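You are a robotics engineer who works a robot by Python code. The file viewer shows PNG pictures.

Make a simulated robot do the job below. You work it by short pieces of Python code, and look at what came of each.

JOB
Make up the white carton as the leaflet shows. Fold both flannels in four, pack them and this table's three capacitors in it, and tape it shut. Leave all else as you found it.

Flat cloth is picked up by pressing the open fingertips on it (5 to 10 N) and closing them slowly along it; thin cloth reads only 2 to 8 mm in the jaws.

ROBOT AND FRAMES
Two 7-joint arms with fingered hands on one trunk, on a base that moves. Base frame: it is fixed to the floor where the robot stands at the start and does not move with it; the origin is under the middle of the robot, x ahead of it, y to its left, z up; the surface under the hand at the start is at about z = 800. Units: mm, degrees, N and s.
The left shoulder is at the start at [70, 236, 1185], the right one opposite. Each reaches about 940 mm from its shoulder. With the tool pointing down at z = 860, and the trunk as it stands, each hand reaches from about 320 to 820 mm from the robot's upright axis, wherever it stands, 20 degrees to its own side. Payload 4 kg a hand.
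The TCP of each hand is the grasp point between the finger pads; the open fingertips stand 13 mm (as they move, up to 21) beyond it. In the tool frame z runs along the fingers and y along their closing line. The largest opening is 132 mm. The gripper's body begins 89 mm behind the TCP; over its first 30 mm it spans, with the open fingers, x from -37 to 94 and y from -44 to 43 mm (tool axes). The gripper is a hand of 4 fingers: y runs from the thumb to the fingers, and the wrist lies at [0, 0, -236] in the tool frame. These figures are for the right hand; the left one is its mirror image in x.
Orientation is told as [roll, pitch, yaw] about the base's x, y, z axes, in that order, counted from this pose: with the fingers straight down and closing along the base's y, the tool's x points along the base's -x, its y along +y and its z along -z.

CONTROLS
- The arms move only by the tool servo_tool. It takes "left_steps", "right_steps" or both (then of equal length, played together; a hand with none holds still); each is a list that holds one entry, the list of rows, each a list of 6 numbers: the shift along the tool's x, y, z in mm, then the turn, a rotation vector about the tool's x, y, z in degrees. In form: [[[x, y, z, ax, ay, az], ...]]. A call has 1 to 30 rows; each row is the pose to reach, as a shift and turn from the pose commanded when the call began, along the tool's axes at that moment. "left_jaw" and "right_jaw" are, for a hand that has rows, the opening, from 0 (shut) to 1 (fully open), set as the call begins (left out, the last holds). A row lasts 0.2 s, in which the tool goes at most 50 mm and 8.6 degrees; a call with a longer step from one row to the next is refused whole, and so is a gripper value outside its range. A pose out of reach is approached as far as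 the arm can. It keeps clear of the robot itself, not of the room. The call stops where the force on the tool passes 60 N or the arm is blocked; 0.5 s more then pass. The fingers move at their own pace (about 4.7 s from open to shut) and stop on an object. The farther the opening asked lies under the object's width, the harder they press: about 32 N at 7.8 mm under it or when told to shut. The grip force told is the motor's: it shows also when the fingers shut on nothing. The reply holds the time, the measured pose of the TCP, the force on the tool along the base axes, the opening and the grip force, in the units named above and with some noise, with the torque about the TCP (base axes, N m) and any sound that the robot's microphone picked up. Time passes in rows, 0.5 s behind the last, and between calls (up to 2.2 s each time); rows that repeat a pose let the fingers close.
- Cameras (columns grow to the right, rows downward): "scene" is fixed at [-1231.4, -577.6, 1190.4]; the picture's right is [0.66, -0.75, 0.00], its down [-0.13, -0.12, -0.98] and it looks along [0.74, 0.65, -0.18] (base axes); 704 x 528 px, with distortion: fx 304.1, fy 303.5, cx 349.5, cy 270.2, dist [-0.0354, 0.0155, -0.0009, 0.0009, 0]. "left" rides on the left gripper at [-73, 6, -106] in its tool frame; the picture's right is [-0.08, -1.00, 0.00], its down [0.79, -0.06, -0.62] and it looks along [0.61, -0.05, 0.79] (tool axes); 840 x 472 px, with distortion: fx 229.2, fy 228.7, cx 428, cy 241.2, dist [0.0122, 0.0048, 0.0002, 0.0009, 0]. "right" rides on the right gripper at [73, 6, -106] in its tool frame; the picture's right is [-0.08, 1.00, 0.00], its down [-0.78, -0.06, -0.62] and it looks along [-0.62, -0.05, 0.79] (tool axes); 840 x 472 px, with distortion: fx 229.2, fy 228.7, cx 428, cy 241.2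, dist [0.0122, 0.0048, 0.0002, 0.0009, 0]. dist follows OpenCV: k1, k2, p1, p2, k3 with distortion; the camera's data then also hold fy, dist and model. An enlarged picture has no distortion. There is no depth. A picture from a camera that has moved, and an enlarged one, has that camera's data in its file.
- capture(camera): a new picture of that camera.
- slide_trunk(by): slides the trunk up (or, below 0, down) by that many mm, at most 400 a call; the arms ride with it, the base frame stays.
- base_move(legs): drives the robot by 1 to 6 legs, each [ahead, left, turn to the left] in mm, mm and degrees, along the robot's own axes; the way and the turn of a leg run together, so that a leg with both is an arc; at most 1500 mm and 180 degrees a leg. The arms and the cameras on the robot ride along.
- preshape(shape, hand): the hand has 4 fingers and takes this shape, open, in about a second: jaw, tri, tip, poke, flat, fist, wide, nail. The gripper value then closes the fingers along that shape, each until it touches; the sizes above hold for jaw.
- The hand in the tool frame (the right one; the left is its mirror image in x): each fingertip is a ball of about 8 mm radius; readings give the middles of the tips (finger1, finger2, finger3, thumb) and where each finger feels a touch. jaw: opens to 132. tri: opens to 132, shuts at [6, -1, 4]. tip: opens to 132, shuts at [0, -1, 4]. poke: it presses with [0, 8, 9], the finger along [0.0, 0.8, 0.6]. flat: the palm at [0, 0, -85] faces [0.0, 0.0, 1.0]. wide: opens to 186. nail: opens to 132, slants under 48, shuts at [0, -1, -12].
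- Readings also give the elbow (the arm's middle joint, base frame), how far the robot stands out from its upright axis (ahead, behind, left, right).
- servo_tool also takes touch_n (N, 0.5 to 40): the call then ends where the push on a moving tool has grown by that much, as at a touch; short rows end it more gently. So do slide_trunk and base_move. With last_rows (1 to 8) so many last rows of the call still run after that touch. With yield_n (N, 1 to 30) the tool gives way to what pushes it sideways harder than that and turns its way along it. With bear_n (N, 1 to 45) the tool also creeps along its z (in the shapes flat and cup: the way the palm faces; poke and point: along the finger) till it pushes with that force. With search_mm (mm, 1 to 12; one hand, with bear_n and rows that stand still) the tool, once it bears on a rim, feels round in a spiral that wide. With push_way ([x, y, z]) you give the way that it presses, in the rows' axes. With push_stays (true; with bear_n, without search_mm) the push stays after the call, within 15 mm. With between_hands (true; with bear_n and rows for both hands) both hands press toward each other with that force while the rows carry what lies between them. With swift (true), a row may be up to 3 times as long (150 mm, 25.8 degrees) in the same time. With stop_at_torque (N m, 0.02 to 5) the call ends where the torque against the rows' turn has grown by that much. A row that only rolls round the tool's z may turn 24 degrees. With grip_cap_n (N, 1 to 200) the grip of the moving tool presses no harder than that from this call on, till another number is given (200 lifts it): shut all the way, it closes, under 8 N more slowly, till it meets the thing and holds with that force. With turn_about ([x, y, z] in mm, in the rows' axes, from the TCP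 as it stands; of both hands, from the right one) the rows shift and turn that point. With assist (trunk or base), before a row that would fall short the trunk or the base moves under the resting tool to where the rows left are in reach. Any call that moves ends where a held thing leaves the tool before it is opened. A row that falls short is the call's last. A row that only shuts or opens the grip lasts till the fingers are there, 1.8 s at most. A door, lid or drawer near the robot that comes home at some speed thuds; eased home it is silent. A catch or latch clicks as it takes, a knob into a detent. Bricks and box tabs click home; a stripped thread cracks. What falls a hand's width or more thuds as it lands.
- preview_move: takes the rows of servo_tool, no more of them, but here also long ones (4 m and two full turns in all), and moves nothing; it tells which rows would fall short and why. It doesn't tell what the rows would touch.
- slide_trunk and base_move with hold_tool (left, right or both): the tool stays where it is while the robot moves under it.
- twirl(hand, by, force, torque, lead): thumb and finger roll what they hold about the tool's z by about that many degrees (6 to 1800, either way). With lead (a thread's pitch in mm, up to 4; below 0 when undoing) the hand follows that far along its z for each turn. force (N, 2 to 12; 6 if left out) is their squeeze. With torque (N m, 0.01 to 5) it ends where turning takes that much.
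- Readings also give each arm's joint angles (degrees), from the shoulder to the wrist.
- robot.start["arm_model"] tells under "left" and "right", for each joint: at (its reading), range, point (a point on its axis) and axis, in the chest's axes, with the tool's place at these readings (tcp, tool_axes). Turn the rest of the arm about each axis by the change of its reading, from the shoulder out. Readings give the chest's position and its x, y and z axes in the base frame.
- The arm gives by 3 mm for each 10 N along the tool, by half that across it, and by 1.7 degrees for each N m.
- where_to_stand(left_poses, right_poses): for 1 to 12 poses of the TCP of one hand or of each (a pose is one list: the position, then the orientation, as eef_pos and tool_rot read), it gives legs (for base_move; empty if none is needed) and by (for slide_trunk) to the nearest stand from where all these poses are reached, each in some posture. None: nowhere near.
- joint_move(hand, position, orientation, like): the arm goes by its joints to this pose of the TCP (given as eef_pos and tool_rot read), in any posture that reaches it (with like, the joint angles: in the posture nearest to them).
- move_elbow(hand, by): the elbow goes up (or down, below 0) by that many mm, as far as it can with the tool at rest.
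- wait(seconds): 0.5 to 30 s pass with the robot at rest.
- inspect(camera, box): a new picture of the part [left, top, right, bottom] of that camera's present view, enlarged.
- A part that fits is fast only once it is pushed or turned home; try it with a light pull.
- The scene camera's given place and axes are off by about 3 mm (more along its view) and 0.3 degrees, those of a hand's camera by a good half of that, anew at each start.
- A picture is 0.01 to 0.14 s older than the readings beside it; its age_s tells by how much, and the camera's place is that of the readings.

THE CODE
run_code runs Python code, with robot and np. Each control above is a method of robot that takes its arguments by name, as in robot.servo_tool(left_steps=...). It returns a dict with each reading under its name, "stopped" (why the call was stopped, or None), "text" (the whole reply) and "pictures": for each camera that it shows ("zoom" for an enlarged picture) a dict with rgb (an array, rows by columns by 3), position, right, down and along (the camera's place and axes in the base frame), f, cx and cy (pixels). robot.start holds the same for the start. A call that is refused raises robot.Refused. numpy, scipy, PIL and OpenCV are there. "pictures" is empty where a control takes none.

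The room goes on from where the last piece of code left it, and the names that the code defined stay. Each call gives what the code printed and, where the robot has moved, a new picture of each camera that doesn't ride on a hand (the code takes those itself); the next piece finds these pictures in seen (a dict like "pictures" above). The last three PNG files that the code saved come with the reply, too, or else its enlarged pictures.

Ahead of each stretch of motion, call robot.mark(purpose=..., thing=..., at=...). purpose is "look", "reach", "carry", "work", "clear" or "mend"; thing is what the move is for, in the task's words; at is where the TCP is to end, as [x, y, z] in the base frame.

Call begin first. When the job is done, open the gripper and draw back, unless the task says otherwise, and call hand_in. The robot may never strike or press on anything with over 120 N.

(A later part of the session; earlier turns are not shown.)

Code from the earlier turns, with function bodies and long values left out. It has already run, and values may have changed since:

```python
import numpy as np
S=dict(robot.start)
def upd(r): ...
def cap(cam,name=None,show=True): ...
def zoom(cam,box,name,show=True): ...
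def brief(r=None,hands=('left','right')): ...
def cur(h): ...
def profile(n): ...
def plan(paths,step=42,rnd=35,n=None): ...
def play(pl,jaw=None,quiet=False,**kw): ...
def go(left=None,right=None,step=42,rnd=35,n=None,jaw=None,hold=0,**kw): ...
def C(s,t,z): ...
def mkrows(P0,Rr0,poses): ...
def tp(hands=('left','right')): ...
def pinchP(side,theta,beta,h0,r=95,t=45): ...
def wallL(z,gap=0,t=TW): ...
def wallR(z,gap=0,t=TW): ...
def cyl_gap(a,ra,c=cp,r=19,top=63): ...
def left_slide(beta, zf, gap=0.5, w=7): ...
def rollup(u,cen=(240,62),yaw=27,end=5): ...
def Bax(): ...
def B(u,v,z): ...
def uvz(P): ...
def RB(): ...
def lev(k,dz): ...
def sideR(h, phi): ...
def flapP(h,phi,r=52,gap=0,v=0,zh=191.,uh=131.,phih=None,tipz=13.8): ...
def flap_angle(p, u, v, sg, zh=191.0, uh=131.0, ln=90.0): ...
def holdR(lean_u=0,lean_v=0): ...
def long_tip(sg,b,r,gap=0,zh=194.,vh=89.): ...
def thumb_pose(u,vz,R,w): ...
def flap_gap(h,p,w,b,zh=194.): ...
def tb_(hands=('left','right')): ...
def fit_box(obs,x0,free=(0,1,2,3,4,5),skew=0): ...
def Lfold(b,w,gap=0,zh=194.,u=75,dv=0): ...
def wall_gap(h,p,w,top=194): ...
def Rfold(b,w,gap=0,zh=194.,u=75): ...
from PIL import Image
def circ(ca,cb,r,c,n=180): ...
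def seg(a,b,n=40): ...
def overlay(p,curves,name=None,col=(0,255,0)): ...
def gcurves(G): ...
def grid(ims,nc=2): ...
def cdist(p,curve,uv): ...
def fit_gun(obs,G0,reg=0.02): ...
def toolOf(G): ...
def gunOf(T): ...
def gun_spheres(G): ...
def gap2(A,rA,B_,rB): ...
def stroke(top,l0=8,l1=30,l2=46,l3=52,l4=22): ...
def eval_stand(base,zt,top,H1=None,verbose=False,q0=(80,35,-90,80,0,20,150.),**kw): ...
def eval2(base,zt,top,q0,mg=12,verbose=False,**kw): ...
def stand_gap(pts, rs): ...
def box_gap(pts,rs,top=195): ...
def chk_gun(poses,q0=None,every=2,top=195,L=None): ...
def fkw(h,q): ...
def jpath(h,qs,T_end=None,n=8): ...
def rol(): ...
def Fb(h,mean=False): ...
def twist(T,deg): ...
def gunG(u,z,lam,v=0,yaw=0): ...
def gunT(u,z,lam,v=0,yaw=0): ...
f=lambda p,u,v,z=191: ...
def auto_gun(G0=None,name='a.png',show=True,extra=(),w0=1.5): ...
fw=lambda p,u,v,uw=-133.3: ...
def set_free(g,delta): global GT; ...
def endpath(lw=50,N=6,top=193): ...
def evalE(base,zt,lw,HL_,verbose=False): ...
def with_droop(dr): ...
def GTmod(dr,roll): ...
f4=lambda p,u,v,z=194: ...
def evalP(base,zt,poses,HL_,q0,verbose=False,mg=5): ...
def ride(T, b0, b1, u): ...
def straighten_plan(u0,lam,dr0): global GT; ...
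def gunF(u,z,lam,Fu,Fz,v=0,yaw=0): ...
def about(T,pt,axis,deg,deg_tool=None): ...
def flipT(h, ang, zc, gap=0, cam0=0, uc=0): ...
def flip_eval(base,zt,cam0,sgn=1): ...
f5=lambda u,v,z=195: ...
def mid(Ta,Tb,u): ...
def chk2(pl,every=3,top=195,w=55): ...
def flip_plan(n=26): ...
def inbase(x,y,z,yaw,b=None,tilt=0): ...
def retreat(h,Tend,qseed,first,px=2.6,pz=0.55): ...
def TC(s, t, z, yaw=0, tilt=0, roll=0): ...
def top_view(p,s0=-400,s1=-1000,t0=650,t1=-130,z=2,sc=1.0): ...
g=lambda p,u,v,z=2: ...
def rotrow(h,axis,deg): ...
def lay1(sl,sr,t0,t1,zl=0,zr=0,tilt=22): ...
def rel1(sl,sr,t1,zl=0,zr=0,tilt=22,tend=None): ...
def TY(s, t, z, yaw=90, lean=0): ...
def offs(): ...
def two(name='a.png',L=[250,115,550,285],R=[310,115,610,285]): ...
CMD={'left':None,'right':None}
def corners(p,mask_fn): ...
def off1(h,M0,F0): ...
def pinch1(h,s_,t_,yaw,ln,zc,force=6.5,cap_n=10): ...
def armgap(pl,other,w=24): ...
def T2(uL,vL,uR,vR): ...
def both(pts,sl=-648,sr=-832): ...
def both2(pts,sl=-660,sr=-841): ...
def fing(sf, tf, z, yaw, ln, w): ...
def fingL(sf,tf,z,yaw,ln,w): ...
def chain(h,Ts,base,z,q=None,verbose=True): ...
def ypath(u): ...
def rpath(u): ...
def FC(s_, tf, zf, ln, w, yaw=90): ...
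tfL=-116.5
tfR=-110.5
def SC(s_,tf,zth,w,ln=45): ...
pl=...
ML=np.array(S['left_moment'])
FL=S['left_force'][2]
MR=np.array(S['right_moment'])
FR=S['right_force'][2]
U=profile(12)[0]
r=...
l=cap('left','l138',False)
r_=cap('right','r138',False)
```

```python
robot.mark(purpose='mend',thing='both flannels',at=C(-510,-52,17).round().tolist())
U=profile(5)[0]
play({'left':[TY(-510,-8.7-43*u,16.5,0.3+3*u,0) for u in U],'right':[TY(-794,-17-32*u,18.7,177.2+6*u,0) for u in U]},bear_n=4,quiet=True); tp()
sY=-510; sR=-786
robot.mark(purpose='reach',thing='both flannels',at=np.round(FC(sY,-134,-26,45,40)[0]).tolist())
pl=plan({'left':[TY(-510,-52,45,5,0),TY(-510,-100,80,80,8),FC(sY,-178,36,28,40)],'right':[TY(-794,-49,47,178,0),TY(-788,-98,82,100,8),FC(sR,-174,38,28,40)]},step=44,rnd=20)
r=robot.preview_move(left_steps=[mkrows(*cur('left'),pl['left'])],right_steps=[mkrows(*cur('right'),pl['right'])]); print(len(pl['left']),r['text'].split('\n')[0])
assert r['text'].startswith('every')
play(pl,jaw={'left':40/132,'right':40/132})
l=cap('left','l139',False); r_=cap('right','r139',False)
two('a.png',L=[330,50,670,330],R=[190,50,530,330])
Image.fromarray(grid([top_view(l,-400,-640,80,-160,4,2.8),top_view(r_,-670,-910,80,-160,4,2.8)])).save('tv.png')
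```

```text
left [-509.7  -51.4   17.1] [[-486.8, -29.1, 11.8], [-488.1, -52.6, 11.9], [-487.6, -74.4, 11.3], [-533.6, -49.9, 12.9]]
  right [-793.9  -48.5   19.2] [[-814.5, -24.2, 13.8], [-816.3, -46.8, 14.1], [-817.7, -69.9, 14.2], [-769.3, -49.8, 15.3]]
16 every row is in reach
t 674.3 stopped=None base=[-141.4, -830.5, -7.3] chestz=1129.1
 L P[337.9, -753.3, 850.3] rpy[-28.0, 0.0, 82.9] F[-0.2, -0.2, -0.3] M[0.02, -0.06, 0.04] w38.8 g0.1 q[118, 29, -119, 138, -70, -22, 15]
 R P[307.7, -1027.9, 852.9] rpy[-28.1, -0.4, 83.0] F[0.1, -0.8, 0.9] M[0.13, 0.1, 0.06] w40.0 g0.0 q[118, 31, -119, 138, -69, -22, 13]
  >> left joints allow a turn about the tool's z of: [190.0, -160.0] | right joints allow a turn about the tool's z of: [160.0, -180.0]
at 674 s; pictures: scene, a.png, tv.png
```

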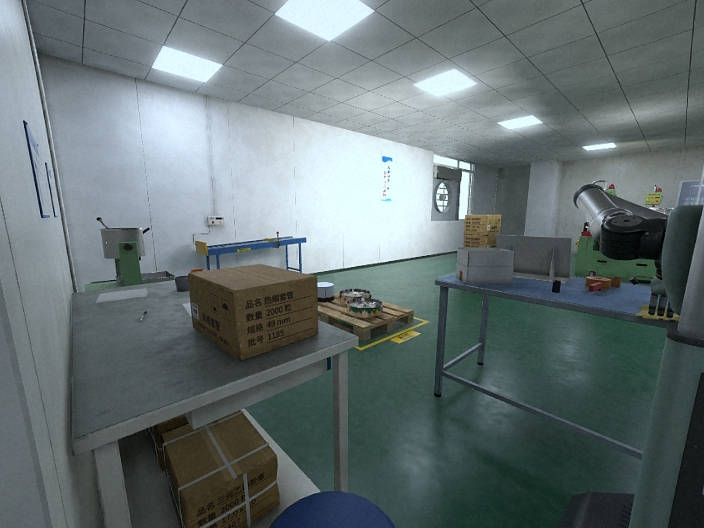

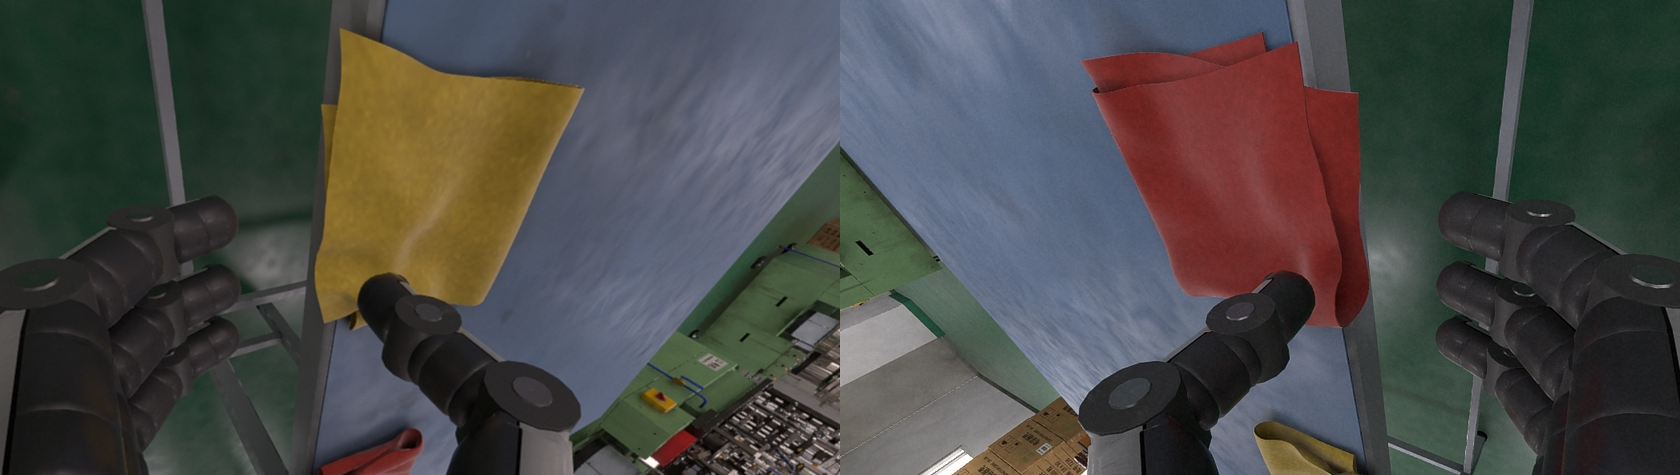

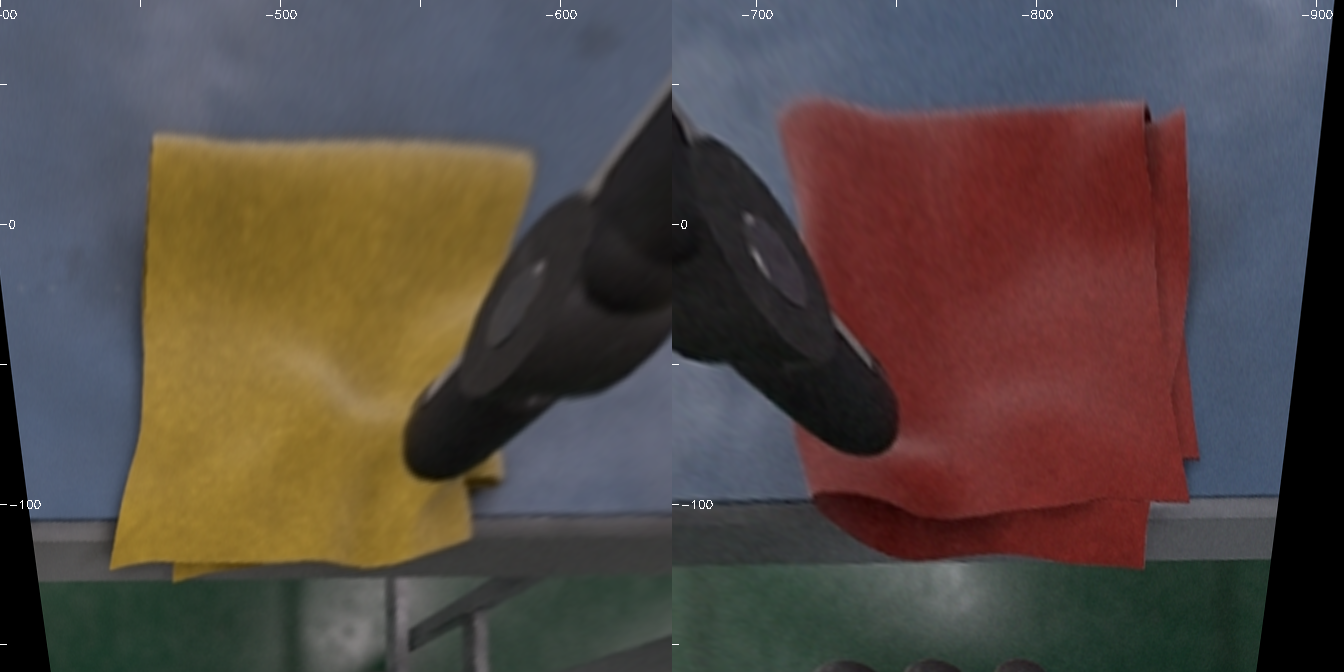

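```python
sY=-506; sR=-776
robot.mark(purpose='mend',thing='both flannels',at=np.round(SC(sY,tfL,15,22)[0]).tolist())
pl=plan({'left':[FC(sY,-152,-16,44,40),FC(sY,-132,-22,45,40),FC(sY,-118,-20,45,40)],'right':[FC(sR,-147,-14,44,40),FC(sR,-127,-19,45,40),FC(sR,-112,-17,45,40)]},step=26,rnd=14)
play(pl,quiet=True)
ws=[33,27,22,22]
play({'left':[SC(sY,tfL-0.5,z_,w_) for z_,w_ in zip((19,17,15,15),ws)],'right':[SC(sR,tfR-0.5,z_,w_) for z_,w_ in zip((22,20,18,18),ws)]},jaw={'left':21/132,'right':21/132}); tp()
two('a.png',L=[320,80,560,330],R=[300,80,540,330])
```

```text
t 677.8 stopped=None base=[-141.4, -830.5, -7.3] chestz=1130.2
 L P[387.0, -755.7, 800.8] rpy[-45.1, -0.1, 82.8] F[-0.1, -0.2, 0.1] M[0.02, -0.01, 0.05] w20.4 g0.0 q[107, 22, -130, 133, -69, -53, 19]
 R P[359.7, -1023.6, 805.2] rpy[-44.9, -0.1, 82.9] F[0.4, -0.7, 1.5] M[0.11, 0.24, 0.06] w21.6 g0.0 q[108, 21, -128, 131, -69, -50, 20]
  >> left joints allow a turn about the tool's z of: [200.0, -160.0] | right joints allow a turn about the tool's z of: [160.0, -200.0]
  left [-506.3 -107.5    2.3] [[-482.9, -117.6, -14.7], [-507.0, -116.2, -13.8], [-529.5, -116.3, -14.6], [-505.7, -90.1, 12.9]]
  right [-775.5 -100.7    6.7] [[-798.0, -109.2, -8.5], [-775.2, -108.8, -9.1], [-752.5, -109.5, -10.1], [-775.7, -85.8, 17.6]]
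at 678 s; pictures: scene, a.png
```

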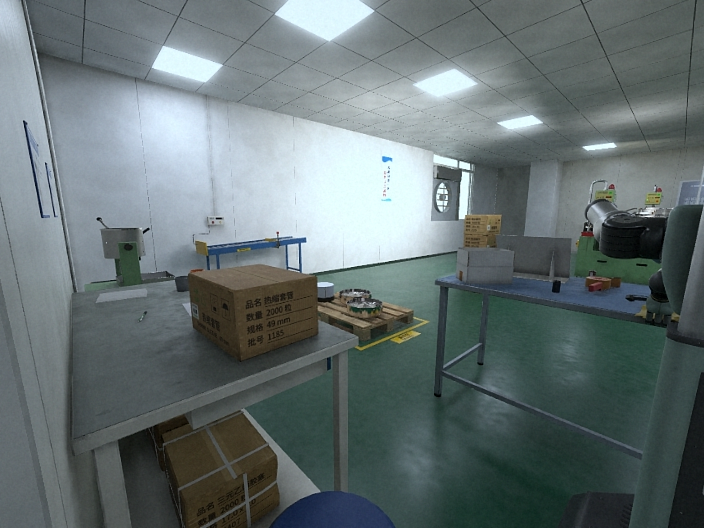

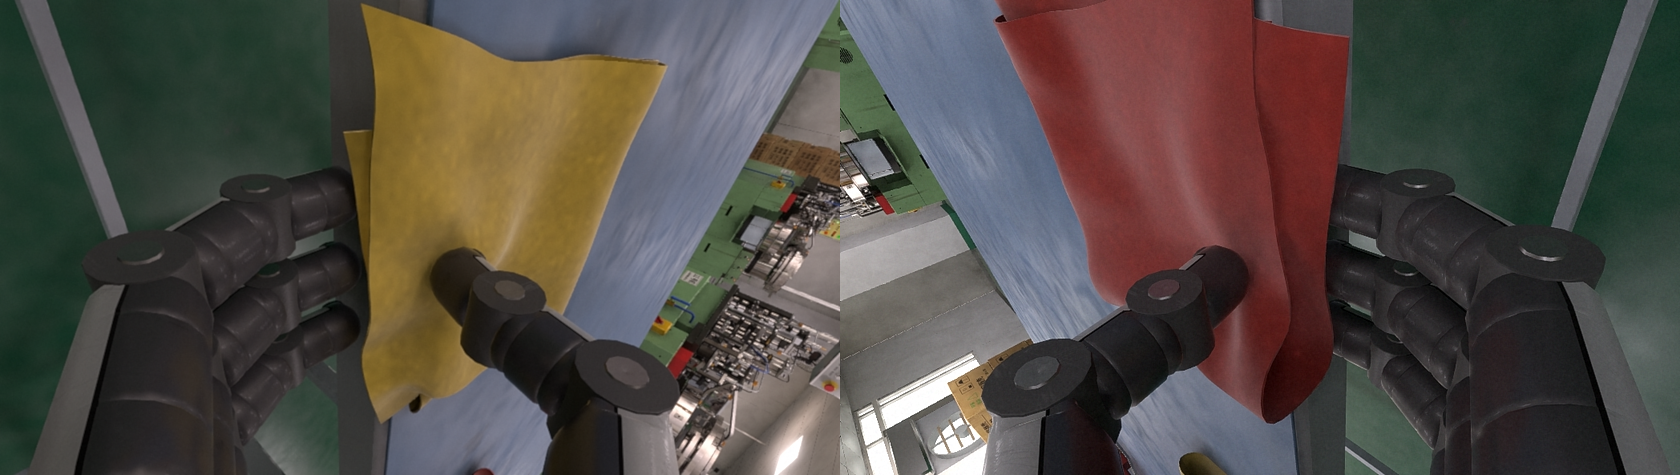

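```python
play({'left':[SC(sY,tfL-0.5,13.5,w_) for w_ in(18,12,6,1,0,0)],'right':[SC(sR,tfR-1,z_,w_) for z_,w_ in((15,20),(13,14),(12.5,8),(13,2),(13,0),(13,0))]},jaw={'left':0,'right':0},grip_cap_n=14,quiet=True); tp()
a=zoom('left',[320,80,560,330],'a',False); b_=zoom('right',[300,80,540,330],'b',False)
go(left=[TY(sY,-108,42,90,38)],right=[TY(sR,-103,42,90,38)],n=4)
c=zoom('left',[300,60,560,350],'c',False); d=zoom('right',[300,60,560,350],'d',False)
Image.fromarray(np.vstack([grid([a['rgb'],b_['rgb']]),grid([c['rgb'],d['rgb']])])).save('a.png')
z=zoom('scene',[625,275,690,330],'z')
```

```text
left [-507.1 -115.2    8.8] [[-483.5, -112.0, 5.5], [-506.6, -116.7, -0.7], [-529.7, -111.9, 5.4], [-506.8, -105.8, 12.7]]
  right [-775.9 -109.2    9.1] [[-799.1, -105.9, 6.6], [-776.4, -108.9, -1.2], [-752.9, -106.5, 6.2], [-775.5, -98.9, 14.4]]
t 681.2 stopped=None base=[-141.4, -830.5, -7.3] chestz=1130.1
 L P[386.0, -756.6, 838.3] rpy[-38.2, 0.1, 83.0] F[0.0, 0.1, 0.0] M[-0.03, -0.01, 0.0] w0.0 g13.5 q[114, 28, -124, 134, -67, -37, 12]
 R P[357.8, -1023.8, 839.3] rpy[-37.9, -0.3, 82.8] F[-0.1, -0.5, 1.0] M[0.07, 0.1, 0.03] w0.0 g13.5 q[114, 26, -123, 132, -68, -36, 13]
  >> left joints allow a turn about the tool's z of: [190.0, -160.0] | right joints allow a turn about the tool's z of: [160.0, -190.0]
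at 681 s; pictures: scene, a.png, z.png
```

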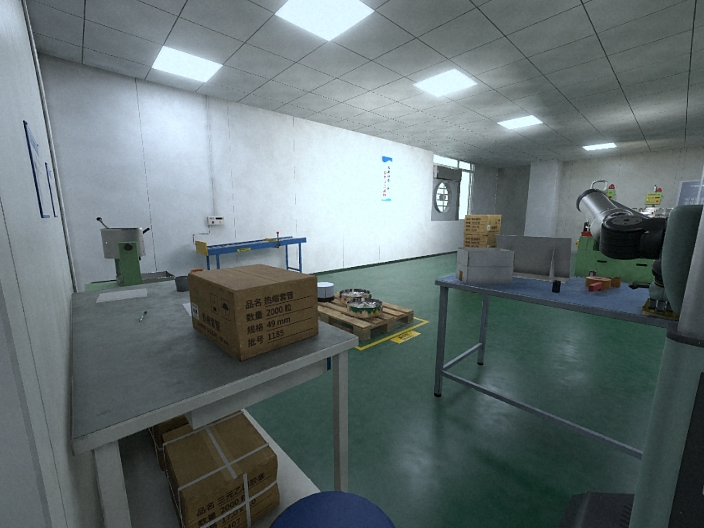

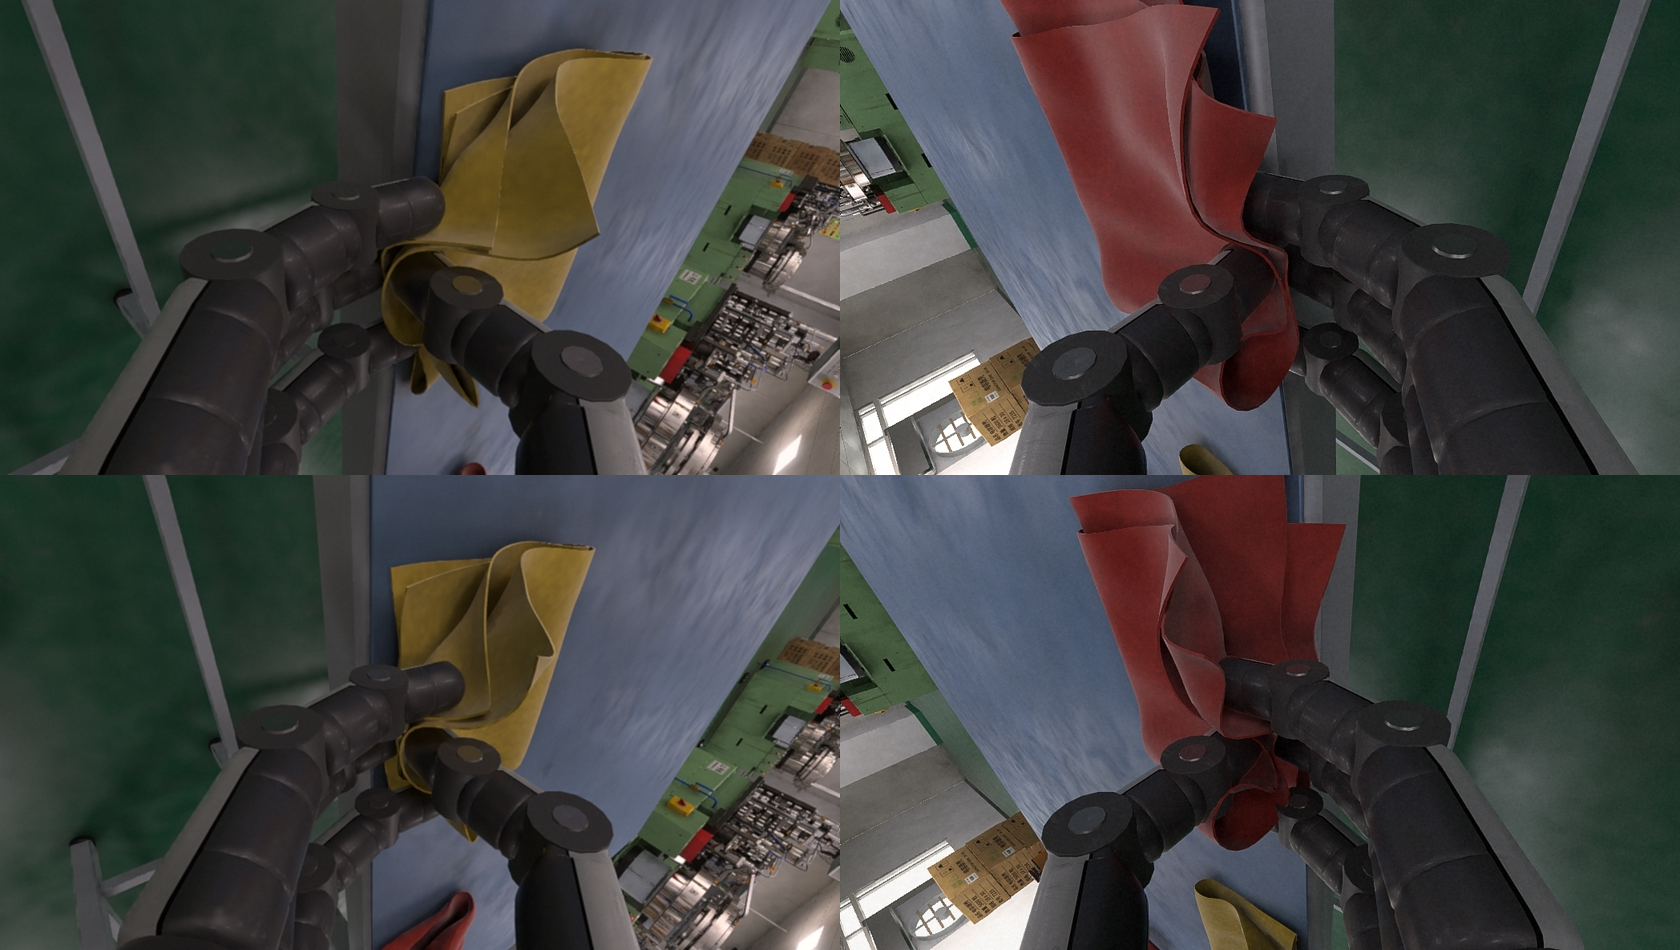

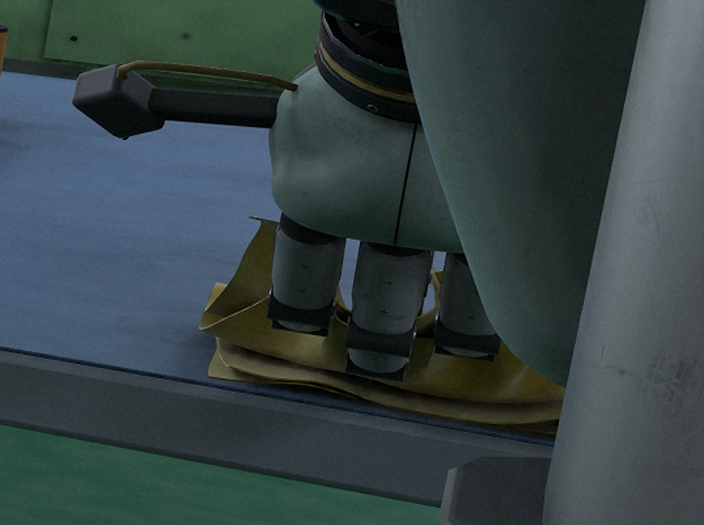

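```python
robot.mark(purpose='mend',thing='both flannels',at=C(sY,36,106).round().tolist())
pl=plan({'left':[TY(sY,-72,84,90,24),TY(sY-2,-14,112,90,10),TY(sY-3,38,105,90,0)],'right':[TY(sR,-72,82,90,24),TY(sR,-18,110,90,10),TY(sR,32,104,90,0)]},step=26,rnd=30)
r=robot.preview_move(left_steps=[mkrows(*cur('left'),pl['left'])],right_steps=[mkrows(*cur('right'),pl['right'])]); print(len(pl['left']),r['text'].split('\n')[0])
assert r['text'].startswith('every')
play(pl)
l=cap('left','l140',False); r_=cap('right','r140',False)
two('a.png',L=[190,60,570,340],R=[290,60,670,340])
Image.fromarray(grid([top_view(l,-400,-640,110,-150,3,2.6),top_view(r_,-670,-910,110,-150,3,2.6)])).save('tv.png')
z=zoom('scene',[625,275,690,330],'z')
```

```text
11 every row is in reach
t 684.0 stopped=None base=[-141.4, -830.5, -7.3] chestz=1129.5
 L P[530.5, -777.6, 902.4] rpy[-0.5, 0.1, 83.0] F[0.2, -0.1, -0.4] M[0.0, 0.02, 0.02] w0.0 g14.1 q[114, 11, -125, 64, -73, 34, -39]
 R P[492.2, -1040.7, 902.0] rpy[-0.1, -0.2, 82.8] F[-0.2, -0.4, 0.3] M[0.06, -0.02, -0.01] w0.0 g13.8 q[114, 11, -123, 64, -74, 33, -38]
  >> left joints allow a turn about the tool's z of: [150.0, -210.0] | right joints allow a turn about the tool's z of: [210.0, -150.0]
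at 684 s; pictures: scene, a.png, tv.png, z.png
```

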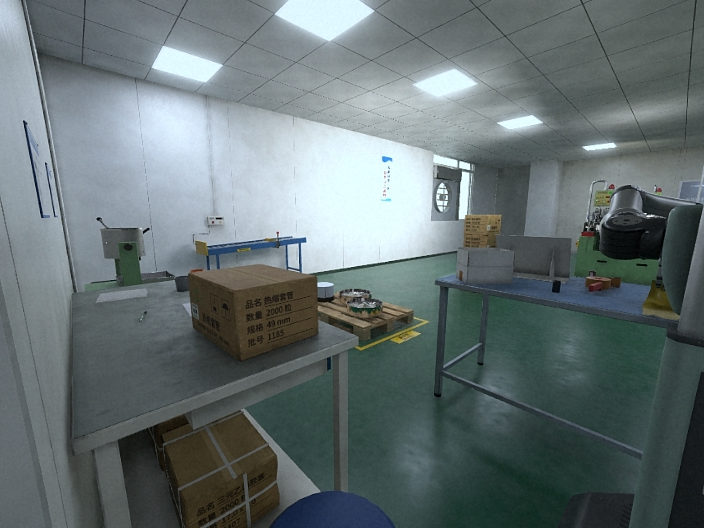

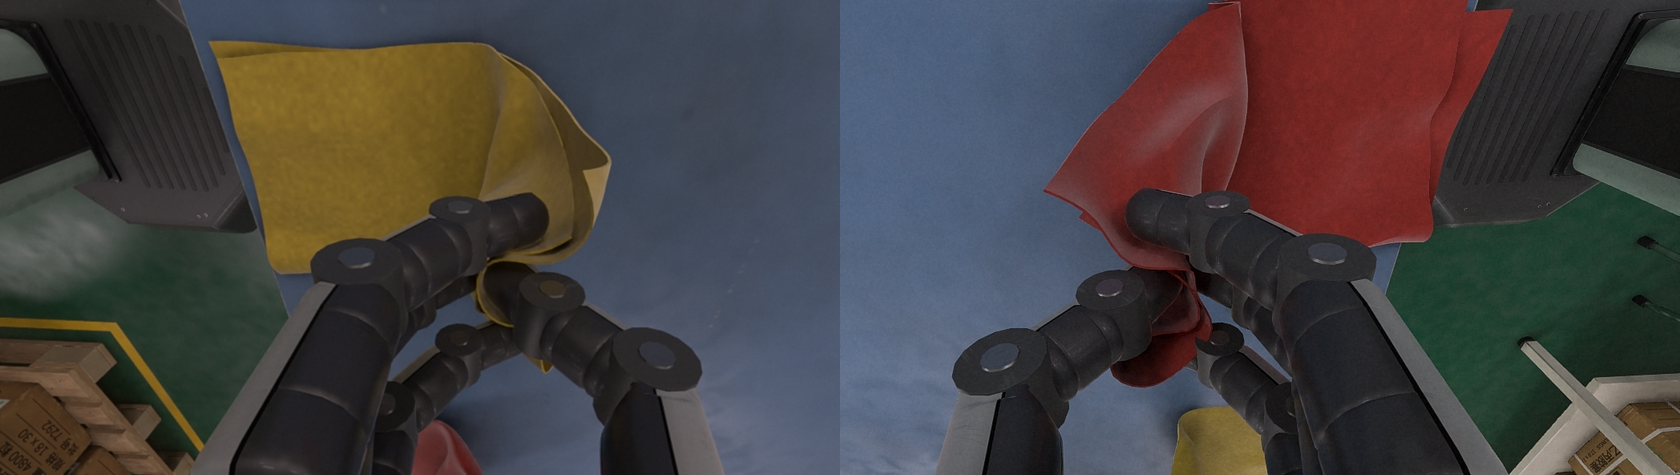

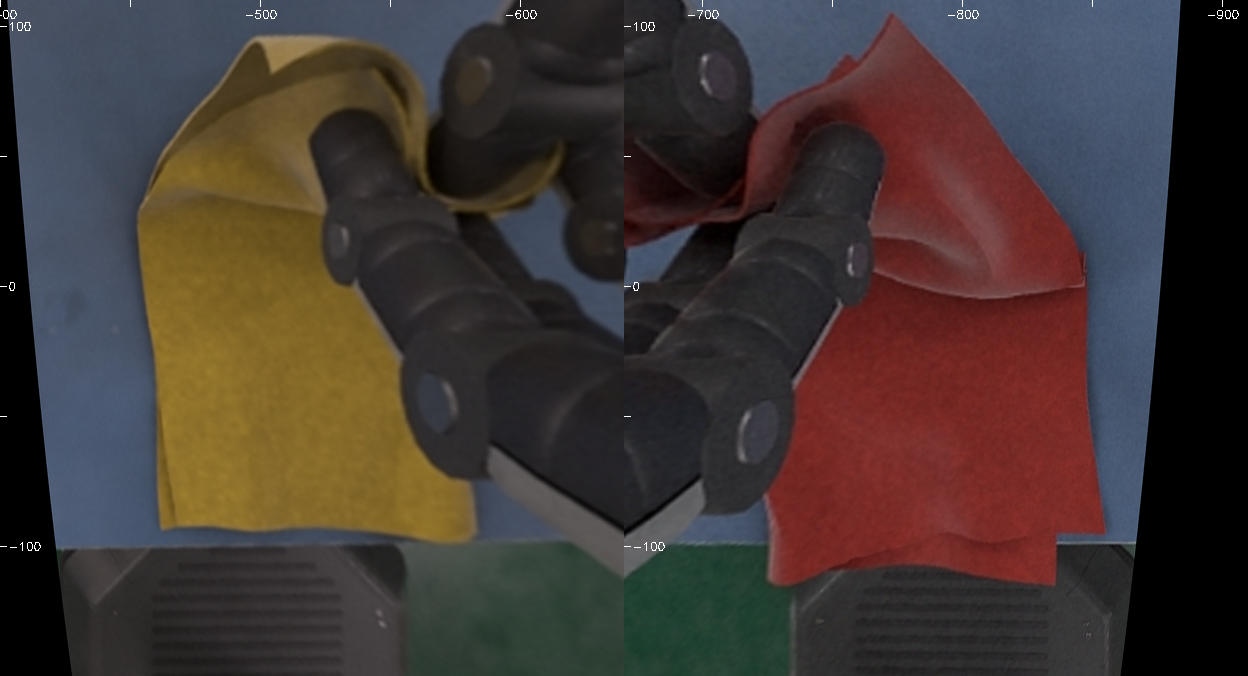

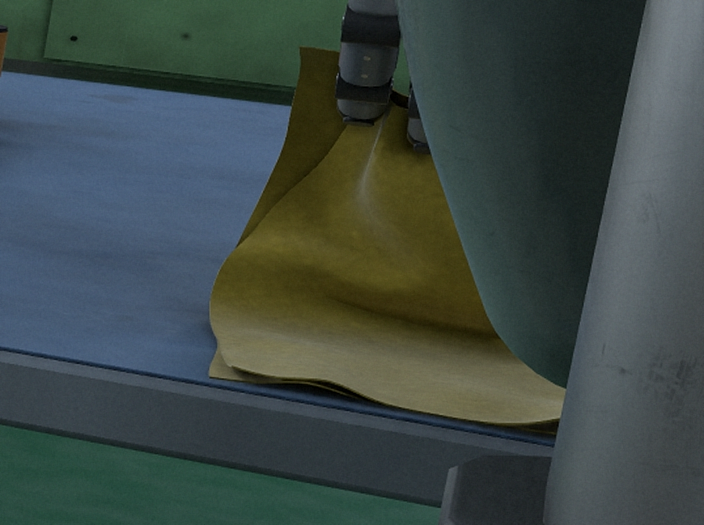

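```python
robot.mark(purpose='work',thing='both flannels',at=C(-519,-84,24).round().tolist())
pl=plan({'left':[TY(-512,-5,92,90,12),TY(-516,-48,60,90,28),TY(-518,-70,35,90,40),TY(-519,-83,24,90,45)],'right':[TY(sR,-14,89,90,12),TY(sR,-56,58,90,28),TY(sR,-79,35,90,40),TY(sR,-92,26,90,45)]},step=26,rnd=20)
r=robot.preview_move(left_steps=[mkrows(*cur('left'),pl['left'])],right_steps=[mkrows(*cur('right'),pl['right'])]); print(len(pl['left']),r['text'].split('\n')[0])
assert r['text'].startswith('every')
play(pl)
l=cap('left','l141',False); r_=cap('right','r141',False)
two('a.png',L=[300,60,580,350],R=[280,60,560,350])
Image.fromarray(grid([top_view(l,-400,-640,110,-150,3,2.6),top_view(r_,-670,-910,110,-150,3,2.6)])).save('tv.png')
z=zoom('scene',[625,275,690,330],'z')
```

```text
12 every row is in reach
t 687.0 stopped=None base=[-141.4, -830.5, -7.3] chestz=1129.3
 L P[408.9, -772.4, 820.7] rpy[-45.3, 0.2, 82.9] F[0.4, 0.0, 2.5] M[-0.01, -0.05, 0.03] w0.0 g13.2 q[109, 23, -127, 130, -67, -48, 15]
 R P[368.6, -1024.9, 823.1] rpy[-45.1, -0.2, 83.0] F[0.2, -0.7, 0.9] M[0.11, 0.15, 0.07] w0.0 g14.2 q[110, 22, -127, 131, -69, -48, 18]
  >> left joints allow a turn about the tool's z of: [190.0, -160.0] | right joints allow a turn about the tool's z of: [160.0, -190.0]
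at 687 s; pictures: scene, a.png, tv.png, z.png
```

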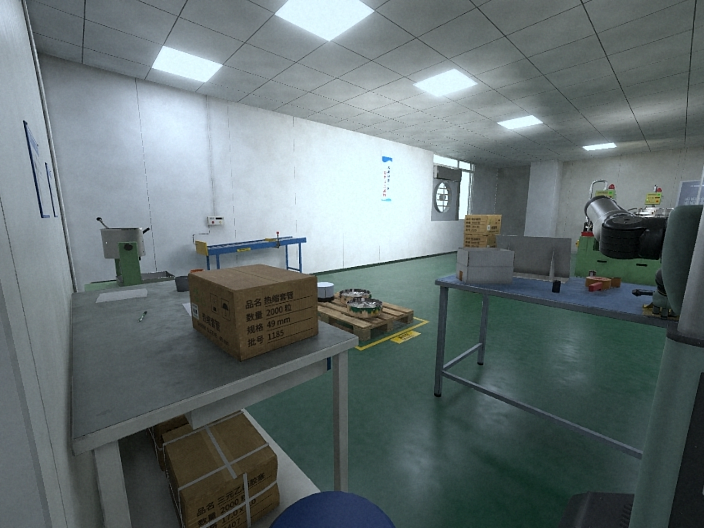

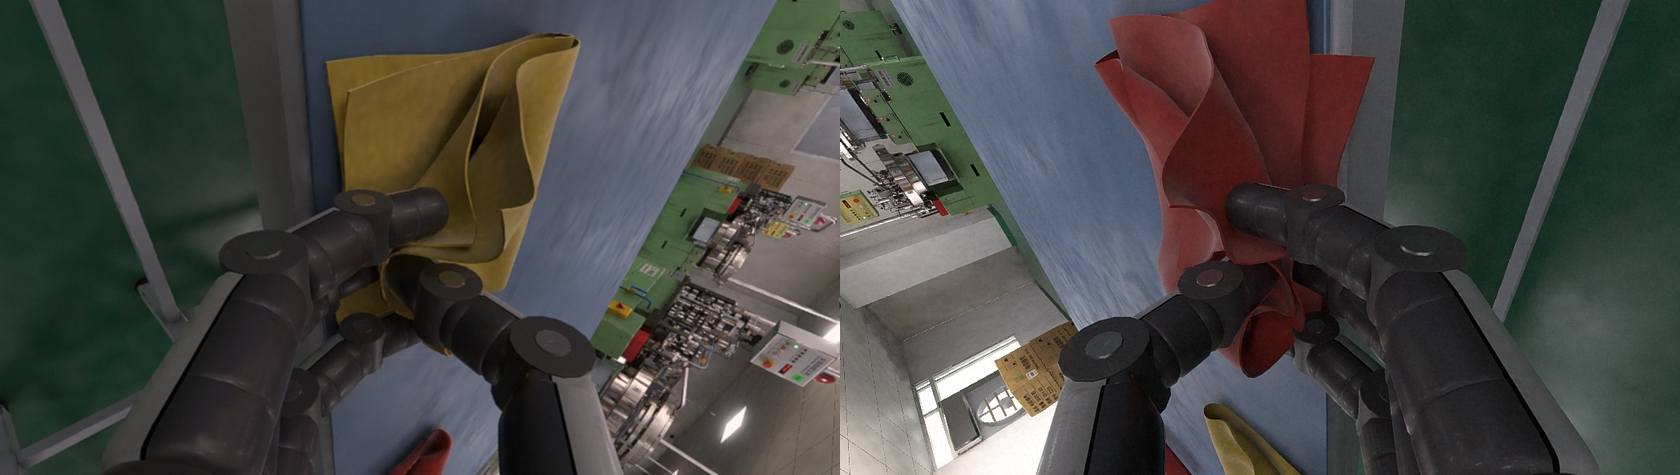

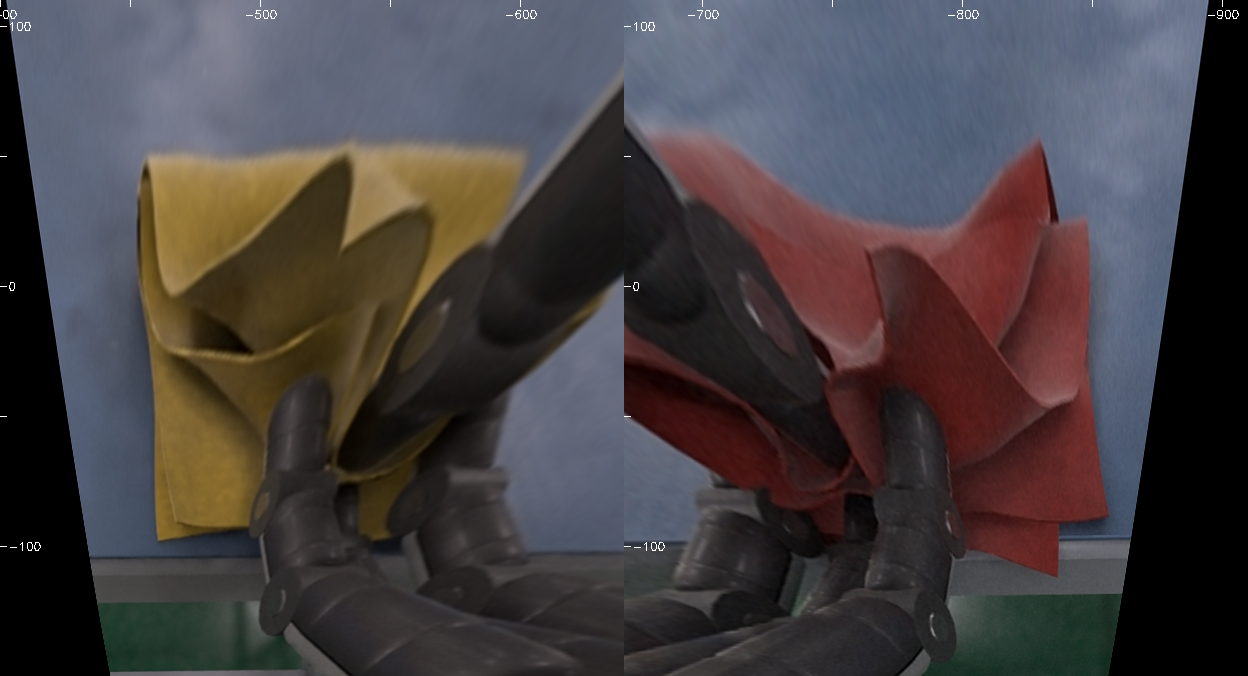

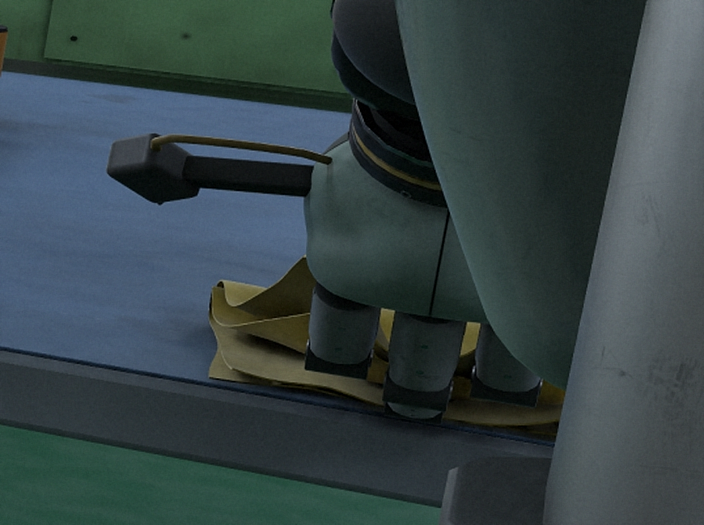

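```python
sY=-519
robot.mark(purpose='clear',thing='both flannels',at=np.round(FC(sY,-132,-18,45,50)[0]).tolist())
seq=[(-86,16,2),(-89,16,7),(-96,16,13),(-108,15,18),(-122,11,24),(-131,3,29),(-134,-6,35),(-134,-13,41),(-133,-18,46),(-132,-20,50)]
play({'left':[FC(sY,t_,z_,45,w_) for t_,z_,w_ in seq],'right':[FC(sR,t_-9+(i>3)*5+(i>5)*2,z_+2,45,w_) for i,(t_,z_,w_) in enumerate(seq)]},jaw={'left':50/132,'right':50/132}); tp()
l=cap('left','l142',False); r_=cap('right','r142',False)
two('a.png',L=[300,40,600,350],R=[260,40,560,350])
Image.fromarray(grid([top_view(l,-400,-640,110,-150,3,2.6),top_view(r_,-670,-910,110,-150,3,2.6)])).save('tv.png')
z=zoom('scene',[625,275,690,330],'z')
```

```text
t 689.5 stopped=None base=[-141.4, -830.5, -7.3] chestz=1129.5
 L P[380.4, -768.5, 803.3] rpy[-45.2, 0.1, 82.8] F[-0.2, -0.2, -0.3] M[0.0, -0.08, 0.05] w51.2 g0.0 q[107, 18, -129, 133, -72, -51, 26]
 R P[346.5, -1022.3, 806.5] rpy[-45.1, -0.2, 82.9] F[0.1, -0.9, 1.5] M[0.12, 0.2, 0.09] w49.6 g0.0 q[108, 19, -128, 134, -73, -51, 26]
  >> left joints allow a turn about the tool's z of: [200.0, -150.0] | right joints allow a turn about the tool's z of: [150.0, -200.0]
  left [-519.8 -112.4    4.8] [[-497.5, -132.4, -23.2], [-519.4, -133.0, -22.6], [-543.3, -131.7, -22.1], [-520.3, -86.0, 27.4]]
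  right [-775.9 -114.     8. ] [[-799.8, -132.7, -19.7], [-775.6, -134.2, -18.4], [-752.9, -134.4, -18.9], [-775.9, -86.3, 30.1]]
at 690 s; pictures: scene, a.png, tv.png, z.png
```

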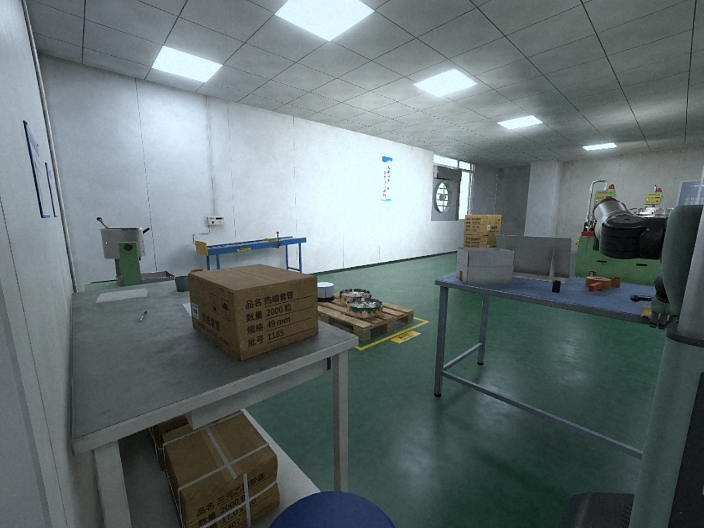

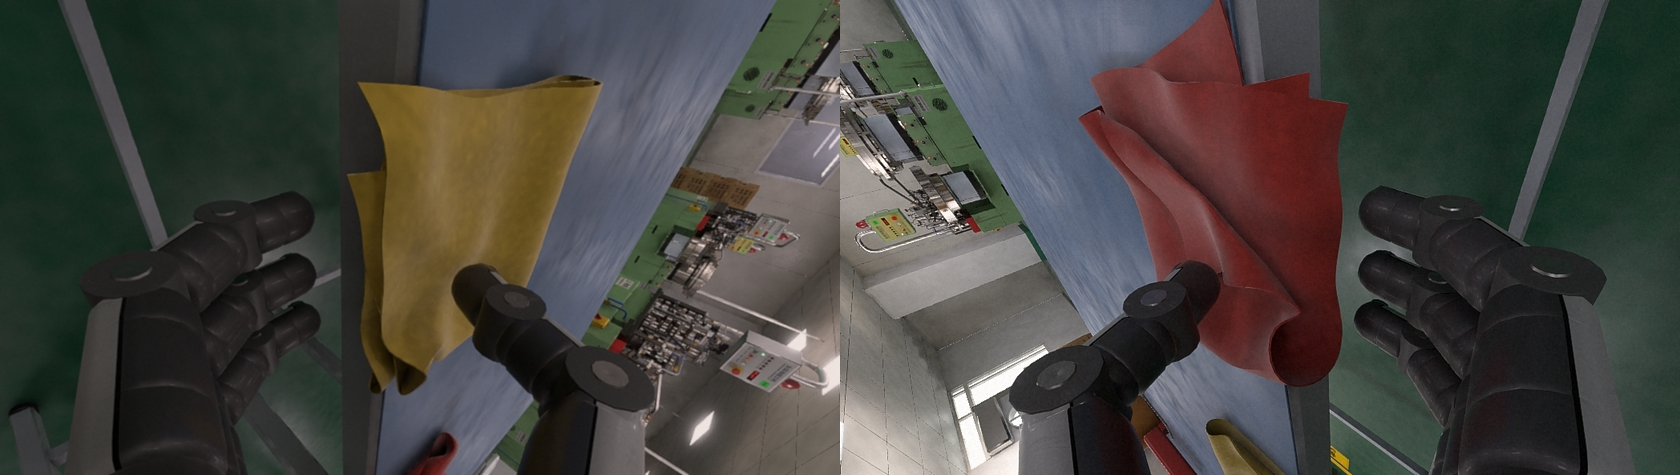

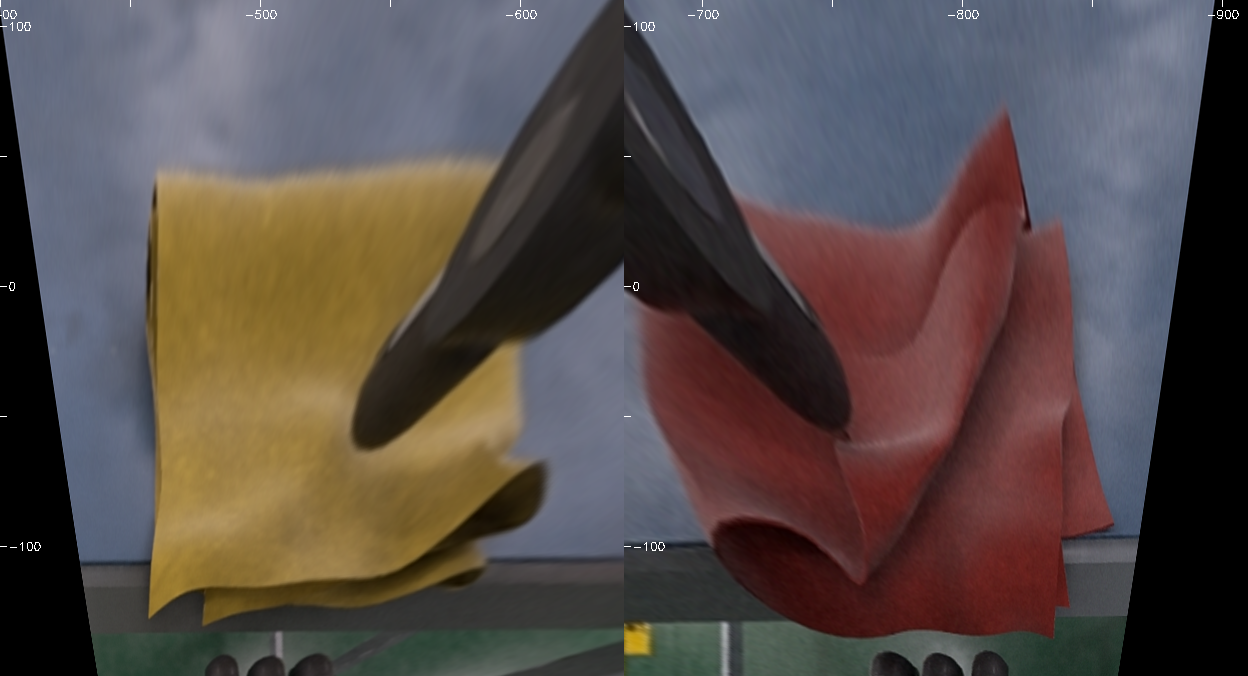

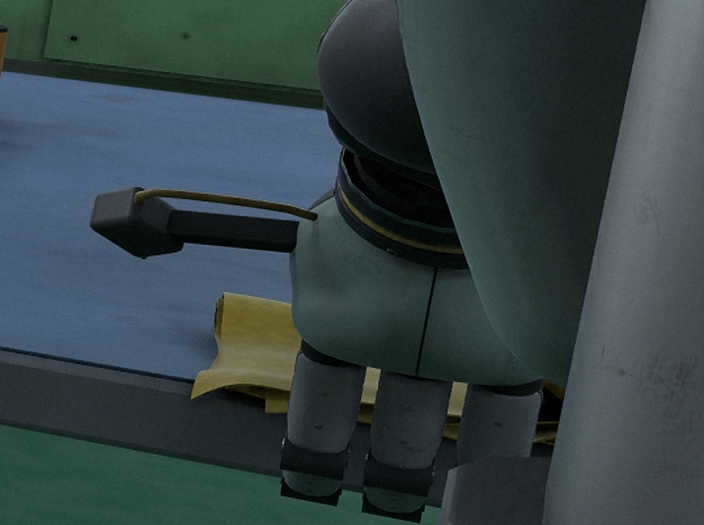

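```python
a=zoom('left',[360,80,520,300],'a',False); b_=zoom('right',[340,60,520,300],'b',False)
c=zoom('right',[410,290,500,380],'c',False); d=zoom('left',[360,290,470,380],'d',False)
Image.fromarray(np.vstack([grid([a['rgb'],b_['rgb']]),grid([c['rgb'],d['rgb']])])).save('a.png')
e=zoom('right',[370,150,500,260],'e')
```

```text
at 690 s; pictures: a.png, e.png
```

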